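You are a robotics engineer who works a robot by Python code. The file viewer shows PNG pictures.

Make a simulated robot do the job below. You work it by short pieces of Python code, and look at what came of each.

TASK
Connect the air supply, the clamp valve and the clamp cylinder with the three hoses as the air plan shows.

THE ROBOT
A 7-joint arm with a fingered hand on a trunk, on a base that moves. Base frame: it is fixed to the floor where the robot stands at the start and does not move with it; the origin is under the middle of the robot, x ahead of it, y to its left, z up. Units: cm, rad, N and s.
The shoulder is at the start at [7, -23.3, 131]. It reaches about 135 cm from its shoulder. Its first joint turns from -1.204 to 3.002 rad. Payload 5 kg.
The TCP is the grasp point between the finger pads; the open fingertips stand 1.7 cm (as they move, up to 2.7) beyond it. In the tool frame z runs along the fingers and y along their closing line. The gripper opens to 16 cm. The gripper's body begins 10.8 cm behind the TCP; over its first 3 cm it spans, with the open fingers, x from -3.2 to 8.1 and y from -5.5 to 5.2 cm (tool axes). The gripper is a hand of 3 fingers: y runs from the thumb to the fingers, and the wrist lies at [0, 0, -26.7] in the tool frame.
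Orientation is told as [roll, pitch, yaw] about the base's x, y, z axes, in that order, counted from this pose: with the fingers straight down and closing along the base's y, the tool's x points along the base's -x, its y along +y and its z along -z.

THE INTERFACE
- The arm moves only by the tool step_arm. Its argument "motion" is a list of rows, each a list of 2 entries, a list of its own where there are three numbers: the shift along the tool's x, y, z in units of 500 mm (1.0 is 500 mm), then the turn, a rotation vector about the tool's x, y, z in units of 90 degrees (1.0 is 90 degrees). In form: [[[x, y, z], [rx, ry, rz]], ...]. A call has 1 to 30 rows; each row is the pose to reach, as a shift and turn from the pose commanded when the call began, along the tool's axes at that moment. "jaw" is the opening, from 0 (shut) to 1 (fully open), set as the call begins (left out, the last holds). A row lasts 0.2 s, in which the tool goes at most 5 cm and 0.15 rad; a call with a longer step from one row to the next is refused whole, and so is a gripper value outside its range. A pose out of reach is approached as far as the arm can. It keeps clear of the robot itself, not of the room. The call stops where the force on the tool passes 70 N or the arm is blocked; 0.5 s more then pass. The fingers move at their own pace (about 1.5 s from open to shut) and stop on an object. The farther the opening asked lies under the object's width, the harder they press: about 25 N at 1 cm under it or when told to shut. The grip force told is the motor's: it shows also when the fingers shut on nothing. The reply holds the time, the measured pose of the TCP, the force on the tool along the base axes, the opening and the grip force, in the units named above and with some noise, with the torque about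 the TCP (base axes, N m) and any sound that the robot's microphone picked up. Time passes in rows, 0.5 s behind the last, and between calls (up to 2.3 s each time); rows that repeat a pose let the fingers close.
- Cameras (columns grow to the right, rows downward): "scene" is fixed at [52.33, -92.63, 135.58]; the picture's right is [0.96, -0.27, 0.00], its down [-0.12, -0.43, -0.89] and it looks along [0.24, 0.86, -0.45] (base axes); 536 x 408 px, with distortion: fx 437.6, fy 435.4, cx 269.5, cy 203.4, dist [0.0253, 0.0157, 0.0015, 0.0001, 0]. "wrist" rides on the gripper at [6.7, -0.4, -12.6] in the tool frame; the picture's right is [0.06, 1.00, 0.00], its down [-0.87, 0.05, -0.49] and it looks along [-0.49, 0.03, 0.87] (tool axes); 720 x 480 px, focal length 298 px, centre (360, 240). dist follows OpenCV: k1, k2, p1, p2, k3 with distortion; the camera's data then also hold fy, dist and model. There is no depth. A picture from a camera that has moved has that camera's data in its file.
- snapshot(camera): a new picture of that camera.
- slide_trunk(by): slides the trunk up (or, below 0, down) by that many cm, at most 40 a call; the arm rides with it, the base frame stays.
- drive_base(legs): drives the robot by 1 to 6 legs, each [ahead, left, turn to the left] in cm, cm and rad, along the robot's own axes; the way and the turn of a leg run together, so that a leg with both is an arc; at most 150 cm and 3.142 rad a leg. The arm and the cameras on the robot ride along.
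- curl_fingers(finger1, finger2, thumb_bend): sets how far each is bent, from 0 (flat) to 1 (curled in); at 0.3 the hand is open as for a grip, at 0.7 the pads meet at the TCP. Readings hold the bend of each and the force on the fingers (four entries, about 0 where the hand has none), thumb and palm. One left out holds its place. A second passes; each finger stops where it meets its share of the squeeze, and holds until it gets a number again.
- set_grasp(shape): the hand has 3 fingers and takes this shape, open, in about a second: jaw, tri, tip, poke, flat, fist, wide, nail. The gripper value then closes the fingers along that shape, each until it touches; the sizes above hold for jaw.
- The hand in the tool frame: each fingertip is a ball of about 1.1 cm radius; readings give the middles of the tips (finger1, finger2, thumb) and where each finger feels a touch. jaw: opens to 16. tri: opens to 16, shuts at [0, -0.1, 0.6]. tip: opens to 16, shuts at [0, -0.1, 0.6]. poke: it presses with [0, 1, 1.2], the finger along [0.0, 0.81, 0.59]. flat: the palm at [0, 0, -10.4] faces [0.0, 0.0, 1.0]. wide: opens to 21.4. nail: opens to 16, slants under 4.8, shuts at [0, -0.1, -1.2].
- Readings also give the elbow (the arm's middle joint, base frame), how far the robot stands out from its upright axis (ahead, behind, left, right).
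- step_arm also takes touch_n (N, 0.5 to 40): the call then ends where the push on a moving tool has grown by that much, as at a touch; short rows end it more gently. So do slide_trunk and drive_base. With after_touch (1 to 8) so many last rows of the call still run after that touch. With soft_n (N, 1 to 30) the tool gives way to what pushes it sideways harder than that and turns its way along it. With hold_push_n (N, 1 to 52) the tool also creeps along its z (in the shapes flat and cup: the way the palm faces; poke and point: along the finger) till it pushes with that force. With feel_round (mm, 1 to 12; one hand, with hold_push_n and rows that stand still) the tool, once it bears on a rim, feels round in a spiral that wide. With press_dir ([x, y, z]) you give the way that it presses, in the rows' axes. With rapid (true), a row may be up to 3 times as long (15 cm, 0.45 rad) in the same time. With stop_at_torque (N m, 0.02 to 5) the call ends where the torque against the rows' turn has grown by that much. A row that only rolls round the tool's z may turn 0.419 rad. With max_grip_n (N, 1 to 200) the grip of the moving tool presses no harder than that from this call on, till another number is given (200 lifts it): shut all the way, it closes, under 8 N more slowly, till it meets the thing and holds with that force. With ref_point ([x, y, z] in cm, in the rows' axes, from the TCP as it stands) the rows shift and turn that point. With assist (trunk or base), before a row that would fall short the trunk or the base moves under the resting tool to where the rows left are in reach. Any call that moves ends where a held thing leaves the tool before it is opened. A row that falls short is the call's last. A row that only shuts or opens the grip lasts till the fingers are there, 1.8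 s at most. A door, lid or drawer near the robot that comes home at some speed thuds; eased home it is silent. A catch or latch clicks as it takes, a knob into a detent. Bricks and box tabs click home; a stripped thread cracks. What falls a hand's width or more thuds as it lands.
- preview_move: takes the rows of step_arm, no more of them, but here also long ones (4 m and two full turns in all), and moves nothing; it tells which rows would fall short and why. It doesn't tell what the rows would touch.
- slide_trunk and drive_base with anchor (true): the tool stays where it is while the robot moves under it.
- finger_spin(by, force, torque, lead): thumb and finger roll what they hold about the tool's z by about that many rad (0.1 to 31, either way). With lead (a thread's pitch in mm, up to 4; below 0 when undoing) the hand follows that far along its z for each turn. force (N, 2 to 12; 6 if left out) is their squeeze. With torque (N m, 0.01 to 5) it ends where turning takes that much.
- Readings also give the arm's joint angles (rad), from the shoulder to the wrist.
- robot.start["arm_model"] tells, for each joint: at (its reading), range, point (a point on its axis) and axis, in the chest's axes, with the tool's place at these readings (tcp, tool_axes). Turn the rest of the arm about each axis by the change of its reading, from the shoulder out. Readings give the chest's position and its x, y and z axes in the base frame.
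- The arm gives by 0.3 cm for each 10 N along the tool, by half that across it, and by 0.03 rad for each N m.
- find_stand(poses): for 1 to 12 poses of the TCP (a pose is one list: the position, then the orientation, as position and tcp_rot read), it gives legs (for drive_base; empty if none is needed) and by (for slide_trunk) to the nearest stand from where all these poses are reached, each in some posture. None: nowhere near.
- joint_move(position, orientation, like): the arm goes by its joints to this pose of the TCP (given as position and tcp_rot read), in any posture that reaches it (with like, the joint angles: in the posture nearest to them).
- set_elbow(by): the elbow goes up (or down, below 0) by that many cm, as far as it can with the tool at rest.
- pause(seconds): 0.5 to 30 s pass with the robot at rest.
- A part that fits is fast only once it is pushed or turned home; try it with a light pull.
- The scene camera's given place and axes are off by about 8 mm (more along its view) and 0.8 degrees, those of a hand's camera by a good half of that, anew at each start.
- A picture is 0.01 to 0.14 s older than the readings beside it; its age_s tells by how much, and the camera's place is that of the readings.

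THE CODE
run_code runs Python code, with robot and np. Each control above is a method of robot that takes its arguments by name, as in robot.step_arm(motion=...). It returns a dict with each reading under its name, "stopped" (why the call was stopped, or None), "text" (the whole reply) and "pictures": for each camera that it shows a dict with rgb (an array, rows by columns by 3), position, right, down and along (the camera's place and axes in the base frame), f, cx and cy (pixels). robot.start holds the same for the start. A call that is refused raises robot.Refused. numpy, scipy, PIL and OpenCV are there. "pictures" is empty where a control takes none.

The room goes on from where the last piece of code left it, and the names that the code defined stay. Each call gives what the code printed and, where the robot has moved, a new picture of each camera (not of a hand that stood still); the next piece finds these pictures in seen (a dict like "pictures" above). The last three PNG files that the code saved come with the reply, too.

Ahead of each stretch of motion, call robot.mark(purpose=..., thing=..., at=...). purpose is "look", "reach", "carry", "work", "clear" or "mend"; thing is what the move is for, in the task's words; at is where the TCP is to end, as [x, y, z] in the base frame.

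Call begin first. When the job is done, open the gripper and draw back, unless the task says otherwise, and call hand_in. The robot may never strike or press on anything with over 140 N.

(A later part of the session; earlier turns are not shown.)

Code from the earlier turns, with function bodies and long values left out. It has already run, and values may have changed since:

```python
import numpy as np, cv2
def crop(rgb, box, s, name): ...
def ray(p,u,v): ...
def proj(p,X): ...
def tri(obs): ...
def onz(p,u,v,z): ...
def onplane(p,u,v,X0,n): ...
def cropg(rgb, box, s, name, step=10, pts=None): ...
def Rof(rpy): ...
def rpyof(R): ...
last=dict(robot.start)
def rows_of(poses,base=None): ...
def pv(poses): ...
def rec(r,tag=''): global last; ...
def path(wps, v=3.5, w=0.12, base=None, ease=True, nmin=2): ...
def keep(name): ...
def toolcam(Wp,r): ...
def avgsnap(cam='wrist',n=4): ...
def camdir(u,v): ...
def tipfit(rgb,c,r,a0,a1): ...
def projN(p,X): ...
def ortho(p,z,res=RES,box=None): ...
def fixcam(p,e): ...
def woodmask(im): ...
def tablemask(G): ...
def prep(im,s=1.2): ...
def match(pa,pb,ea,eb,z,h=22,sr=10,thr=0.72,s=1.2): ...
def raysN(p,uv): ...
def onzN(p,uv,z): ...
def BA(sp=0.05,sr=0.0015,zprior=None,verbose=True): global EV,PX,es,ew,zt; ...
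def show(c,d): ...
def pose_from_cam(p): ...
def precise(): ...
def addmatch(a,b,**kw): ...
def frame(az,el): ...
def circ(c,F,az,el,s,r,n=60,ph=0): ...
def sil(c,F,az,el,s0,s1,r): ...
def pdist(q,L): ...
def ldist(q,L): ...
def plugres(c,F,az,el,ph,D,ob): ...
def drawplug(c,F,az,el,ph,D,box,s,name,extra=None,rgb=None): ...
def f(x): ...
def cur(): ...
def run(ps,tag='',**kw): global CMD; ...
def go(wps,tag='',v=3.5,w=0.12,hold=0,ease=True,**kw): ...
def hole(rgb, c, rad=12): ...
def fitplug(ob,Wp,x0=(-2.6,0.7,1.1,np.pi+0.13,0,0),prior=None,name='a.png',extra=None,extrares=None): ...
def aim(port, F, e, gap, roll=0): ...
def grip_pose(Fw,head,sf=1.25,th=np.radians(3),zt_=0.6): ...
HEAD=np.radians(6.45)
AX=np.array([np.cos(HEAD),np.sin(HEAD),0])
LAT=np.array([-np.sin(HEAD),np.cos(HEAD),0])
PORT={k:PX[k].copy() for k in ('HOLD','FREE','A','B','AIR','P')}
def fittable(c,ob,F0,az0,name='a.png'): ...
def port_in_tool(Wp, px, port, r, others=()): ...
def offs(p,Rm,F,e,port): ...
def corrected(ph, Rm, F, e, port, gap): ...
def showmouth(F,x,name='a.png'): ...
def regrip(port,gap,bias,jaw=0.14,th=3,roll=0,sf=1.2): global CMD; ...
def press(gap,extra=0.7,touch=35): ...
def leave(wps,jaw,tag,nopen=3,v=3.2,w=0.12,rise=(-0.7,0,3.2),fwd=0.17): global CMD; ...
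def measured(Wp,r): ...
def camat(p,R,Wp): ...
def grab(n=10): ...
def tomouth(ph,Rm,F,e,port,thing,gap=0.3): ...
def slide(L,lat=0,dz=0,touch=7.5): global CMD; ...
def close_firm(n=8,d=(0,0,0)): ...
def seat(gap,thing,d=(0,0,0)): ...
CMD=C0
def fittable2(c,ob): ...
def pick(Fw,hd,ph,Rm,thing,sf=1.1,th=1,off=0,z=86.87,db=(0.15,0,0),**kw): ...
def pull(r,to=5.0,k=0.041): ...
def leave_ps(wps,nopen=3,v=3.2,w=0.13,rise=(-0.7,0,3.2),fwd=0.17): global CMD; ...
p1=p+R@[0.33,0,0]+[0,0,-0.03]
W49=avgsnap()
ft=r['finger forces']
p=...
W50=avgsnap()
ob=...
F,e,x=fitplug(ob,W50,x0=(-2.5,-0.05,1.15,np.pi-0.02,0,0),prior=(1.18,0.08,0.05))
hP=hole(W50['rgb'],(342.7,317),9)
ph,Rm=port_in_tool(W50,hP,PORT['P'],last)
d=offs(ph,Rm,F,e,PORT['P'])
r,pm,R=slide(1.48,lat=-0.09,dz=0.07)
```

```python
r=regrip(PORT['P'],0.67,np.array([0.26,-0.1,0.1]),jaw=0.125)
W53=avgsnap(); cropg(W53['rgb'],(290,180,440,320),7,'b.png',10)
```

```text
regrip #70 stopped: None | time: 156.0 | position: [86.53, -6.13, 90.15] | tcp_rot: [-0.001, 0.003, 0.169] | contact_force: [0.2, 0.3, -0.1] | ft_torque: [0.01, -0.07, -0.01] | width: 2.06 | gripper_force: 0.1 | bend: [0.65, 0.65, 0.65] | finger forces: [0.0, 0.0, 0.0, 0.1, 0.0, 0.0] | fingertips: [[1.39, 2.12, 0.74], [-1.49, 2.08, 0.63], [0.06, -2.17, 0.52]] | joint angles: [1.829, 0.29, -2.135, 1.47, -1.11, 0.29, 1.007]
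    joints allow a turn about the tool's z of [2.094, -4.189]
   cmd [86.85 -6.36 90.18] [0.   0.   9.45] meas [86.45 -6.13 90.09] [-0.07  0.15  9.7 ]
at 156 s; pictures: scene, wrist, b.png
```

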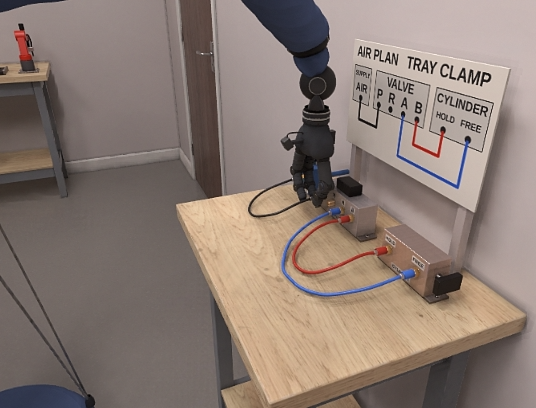

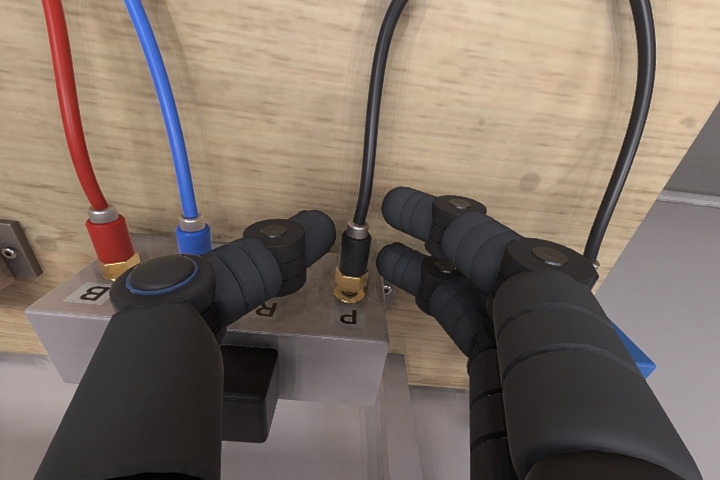

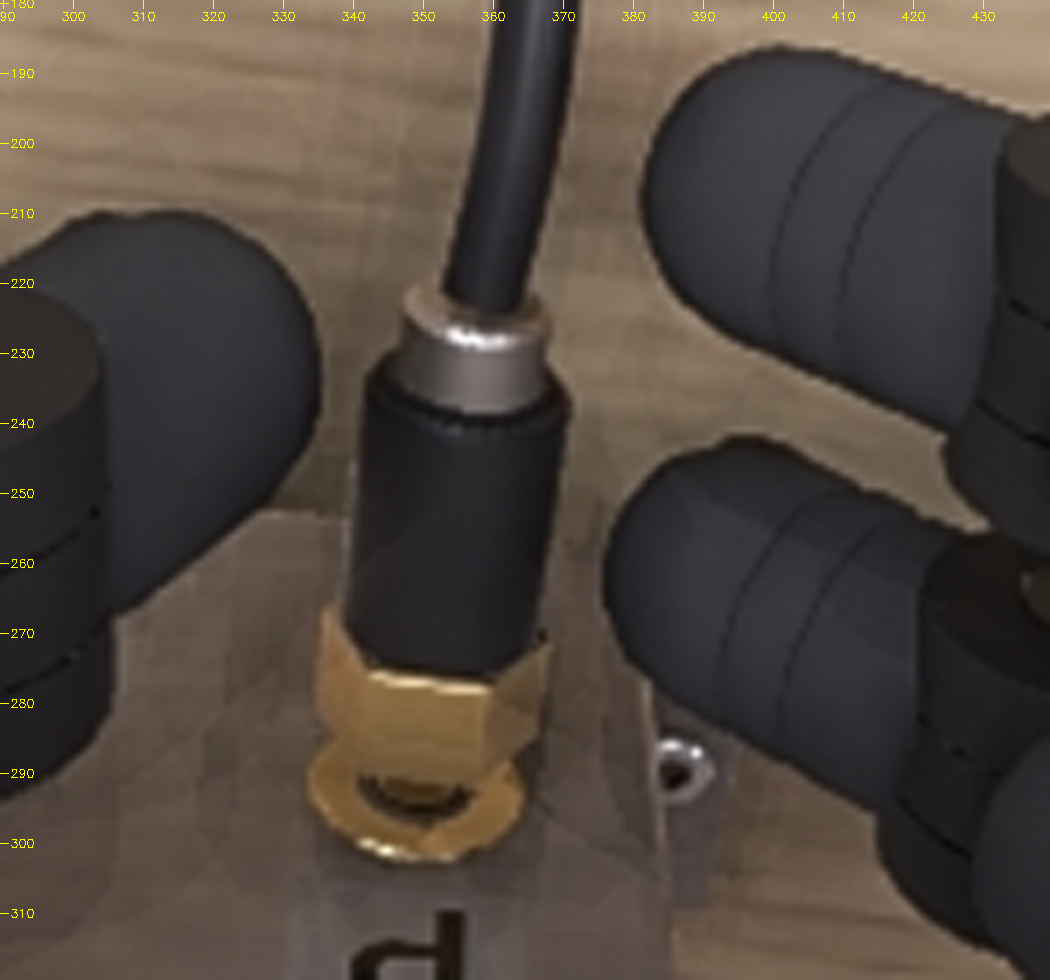

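```python
r=run([(CMD[0]+0.17*AX-0.03*LAT,CMD[1])]*8,'close',jaw=0)
if r['gripper_force']>14:
    r=press(0.7)
    if r.get('heard'):
        robot.mark(purpose='work',thing='black hose, light pull at P',at=list(map(float,CMD[0]-0.9*AX)))
        r=pull(r,k=0.039)
W54=avgsnap(); cropg(W54['rgb'],(290,180,440,320),7,'b.png',10)
```

```text
close #71 stopped: None | time: 157.7 | position: [86.57, -6.06, 90.14] | tcp_rot: [0.001, 0.005, 0.168] | contact_force: [-1.1, 0.3, 0.1] | ft_torque: [0.02, 0.02, -0.03] | width: 0.69 | gripper_force: 24.8 | bend: [0.71, 0.69, 0.67] | finger forces: [2.3, 10.3, 0.0, 0.0, 21.8, 0.0] | fingertips: [[1.54, 0.82, 0.66], [-1.55, 1.31, 0.55], [0.0, -1.7, 0.33]] | joint angles: [1.829, 0.288, -2.135, 1.464, -1.112, 0.293, 1.005]
    mean force [-0.96, 0.72, 0.52]
    touch [[0.77, 0.29, 0.78], [-1.53, 0.48, 0.76], [-0.02, -0.94, 0.59]]
    joints allow a turn about the tool's z of [2.094, -4.189]
   cmd [87.02 -6.37 90.18] [0.   0.   9.45] meas [86.53 -6.11 90.08] [-0.03  0.24  9.58]
press #72 stopped: None | time: 159.7 | position: [87.31, -6.07, 90.14] | tcp_rot: [-0.001, 0.012, 0.169] | contact_force: [-22.5, -1.4, 5.1] | ft_torque: [-0.01, 0.17, -0.08] | width: 0.73 | gripper_force: 25.0 | bend: [0.7, 0.69, 0.67] | finger forces: [7.6, 11.6, 0.0, 0.1, 23.6, 0.0] | fingertips: [[1.5, 0.86, 0.72], [-1.54, 1.4, 0.65], [0.0, -1.7, 0.33]] | joint angles: [1.822, 0.274, -2.136, 1.424, -1.121, 0.314, 0.983]
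    touch [[0.94, 0.36, 0.72], [-1.49, 0.55, 0.71], [0.05, -0.74, 0.66]]
    joints allow a turn about the tool's z of [2.094, -4.189]
    heard snap
   cmd [88.41 -6.21 90.18] [0.   0.   9.45] meas [87.27 -6.06 90.09] [-0.09  0.65  9.66]
pull #73 stopped: None | time: 160.8 | position: [87.2, -6.21, 90.2] | tcp_rot: [-0.001, -0.001, 0.169] | contact_force: [6.8, 2.5, 0.9] | ft_torque: [0.04, 0.01, 0.03] | width: 0.72 | gripper_force: 25.2 | bend: [0.7, 0.69, 0.67] | finger forces: [2.1, 10.9, 0.0, 0.1, 22.4, 0.0] | fingertips: [[1.51, 0.86, 0.67], [-1.54, 1.4, 0.65], [0.0, -1.7, 0.33]] | joint angles: [1.826, 0.288, -2.129, 1.452, -1.115, 0.291, 0.997]
    mean force [5.87, 3.15, 0.62]
    touch [[0.8, 0.38, 0.73], [-1.55, 0.6, 0.7], [-0.05, -0.86, 0.61]]
    joints allow a turn about the tool's z of [2.094, -4.189]
   cmd [87.34 -6.33 90.18] [0.   0.   9.45] meas [87.16 -6.2  90.17] [-0.05 -0.05  9.68]
at 161 s; pictures: scene, wrist, b.png
```

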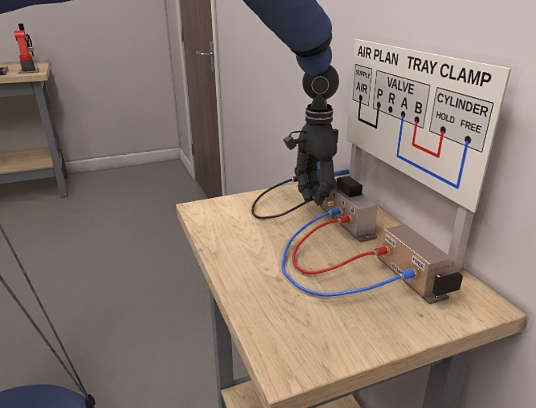

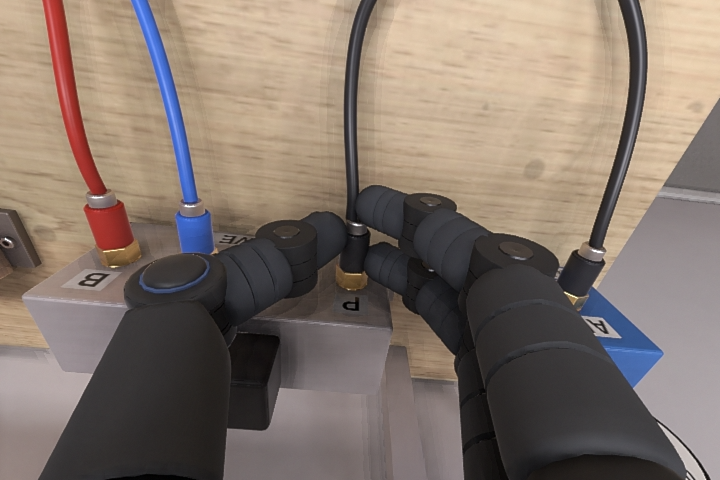

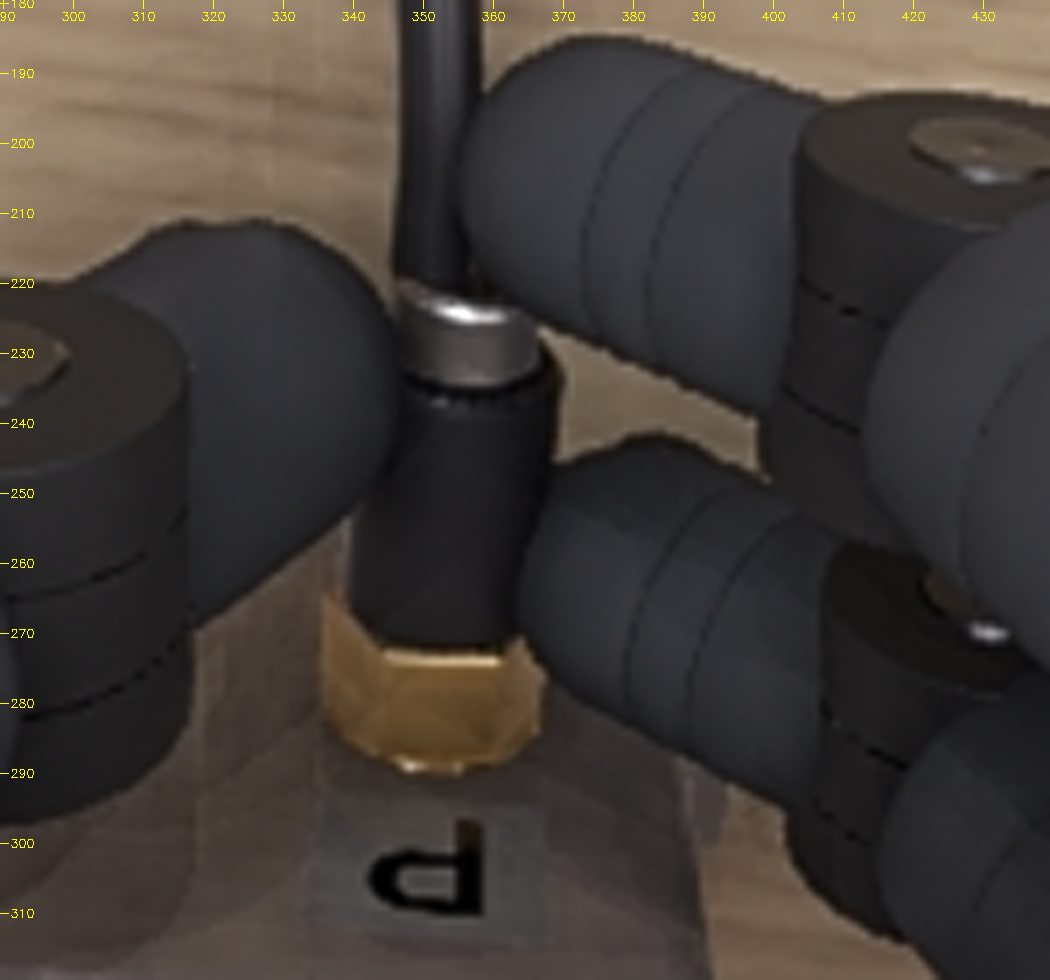

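```python
robot.mark(purpose='clear',thing='black hose, plug in P',at=[72,-14,107])
p,R=cur(); pa=p+0.17*AX+0.05*LAT
r=run([(pa,R),(pa,R),(pa+[-0.05,0,0.5],R),(pa+[-0.3,0,1.7],R),(pa+[-0.8,0,3.3],R),(pa+[-1.6,0,5],R)],'release',jaw=0.125)
r=go([((72,-14,107),[0,0,HEAD])],'back',v=3.5,jaw=1.0)
Sx=avgsnap('scene',6); cropg(Sx['rgb'],(235,140,470,310),5,'a.png',20)
Wx=avgsnap(); cropg(Wx['rgb'],(180,200,540,360),3,'b.png',20)
```

```text
release #74 stopped: None | time: 162.5 | position: [85.44, -5.92, 95.26] | tcp_rot: [-0.002, -0.001, 0.169] | contact_force: [-1.0, 0.4, -0.1] | ft_torque: [0.03, 0.02, -0.03] | width: 2.12 | gripper_force: 0.0 | bend: [0.65, 0.65, 0.65] | finger forces: [0.1, 0.1, 0.0, 0.1, 0.1, 0.1] | fingertips: [[1.45, 2.13, 0.61], [-1.56, 2.06, 0.54], [0.02, -2.19, 0.48]] | joint angles: [1.894, 0.305, -2.108, 1.513, -1.152, 0.325, 1.025]
    joints allow a turn about the tool's z of [2.094, -4.189]
   cmd [85.91 -6.26 95.18] [0.   0.   9.45] meas [85.47 -5.94 95.22] [-0.09 -0.03  9.71]
back #75 stopped: None | time: 164.6 | position: [71.7, -13.97, 107.19] | tcp_rot: [-0.001, 0.002, 0.119] | contact_force: [-0.2, -0.2, 0.2] | ft_torque: [0.0, 0.0, -0.01] | width: 15.99 | gripper_force: 0.0 | bend: [0.3, 0.3, 0.3] | finger forces: [0.1, 0.0, 0.1, 0.1, 0.0, 0.0] | fingertips: [[1.51, 9.08, 0.61], [-1.57, 9.1, 0.69], [-0.02, -9.14, 0.46]] | joint angles: [2.094, 0.553, -2.035, 1.939, -1.253, 0.346, 1.218]
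    joints allow a turn about the tool's z of [1.745, -4.363]
   cmd [ 72. -14. 107.] [0.   0.   6.45] meas [ 71.68 -13.94 107.1 ] [-0.02  0.06  6.79]
at 165 s; pictures: scene, wrist, a.png, b.png
```

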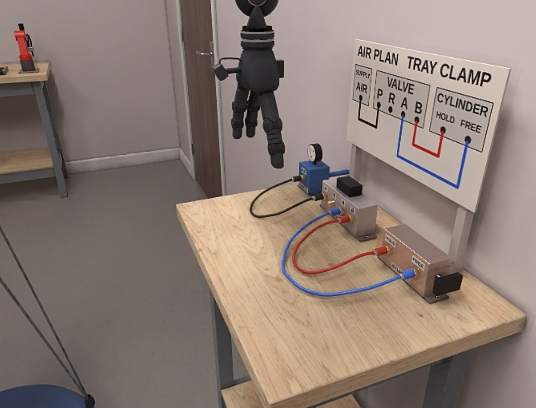

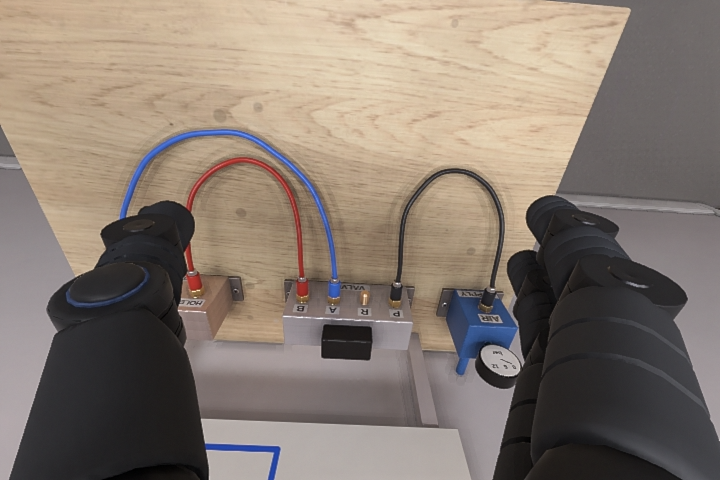

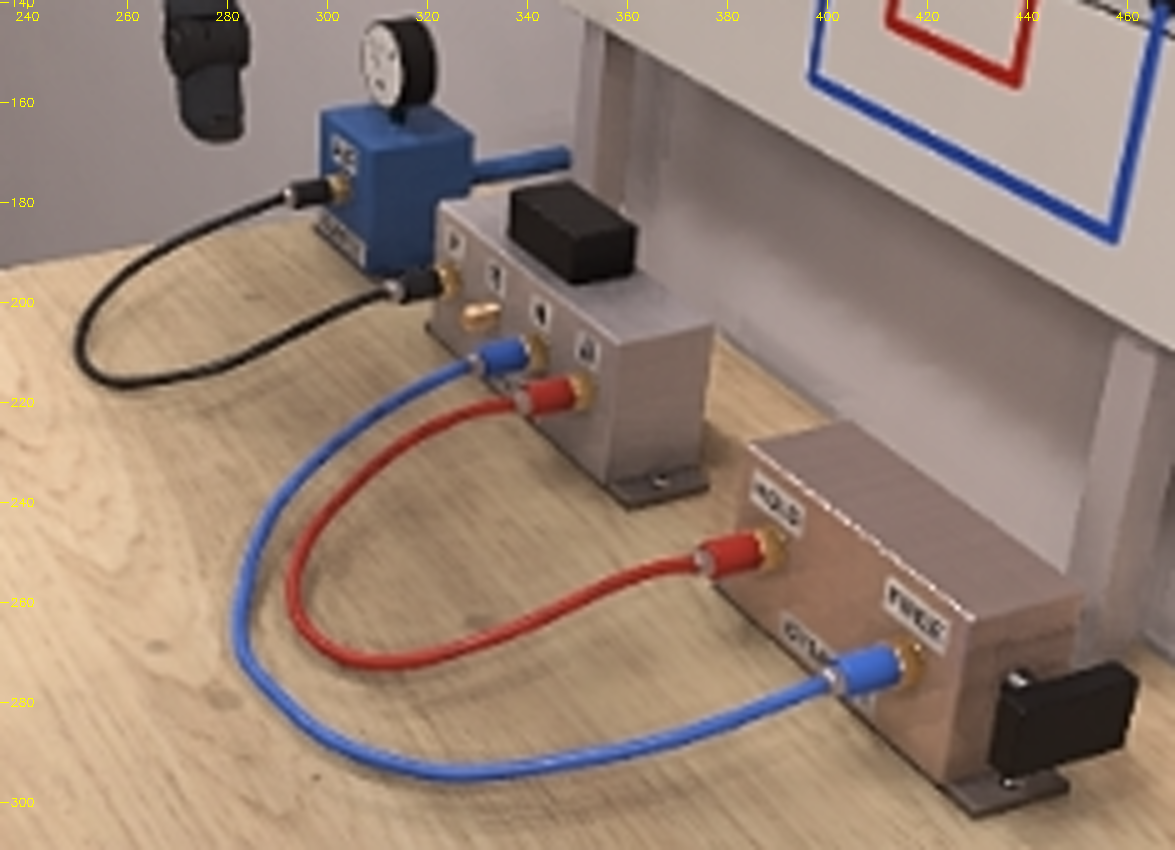

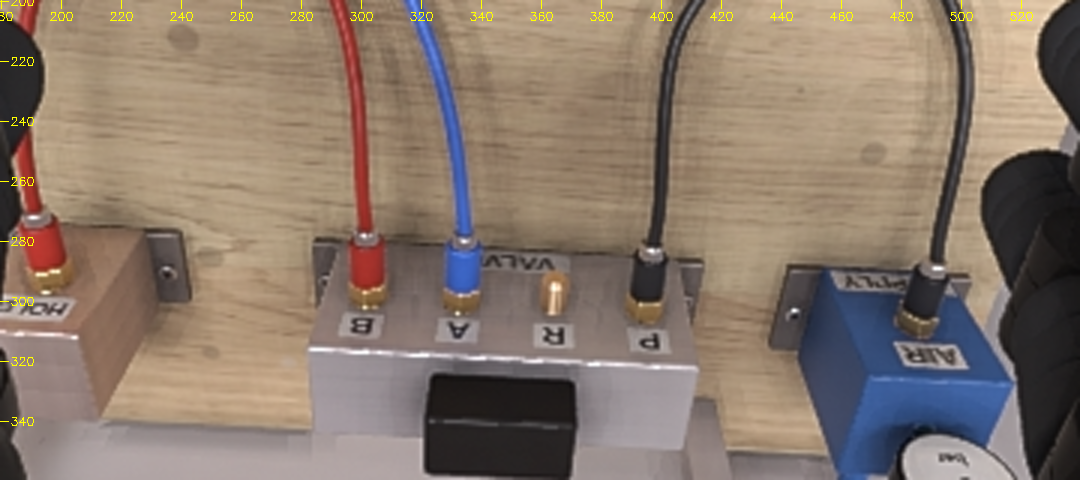

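Request:
hand_in()

```text
Handed in.
```

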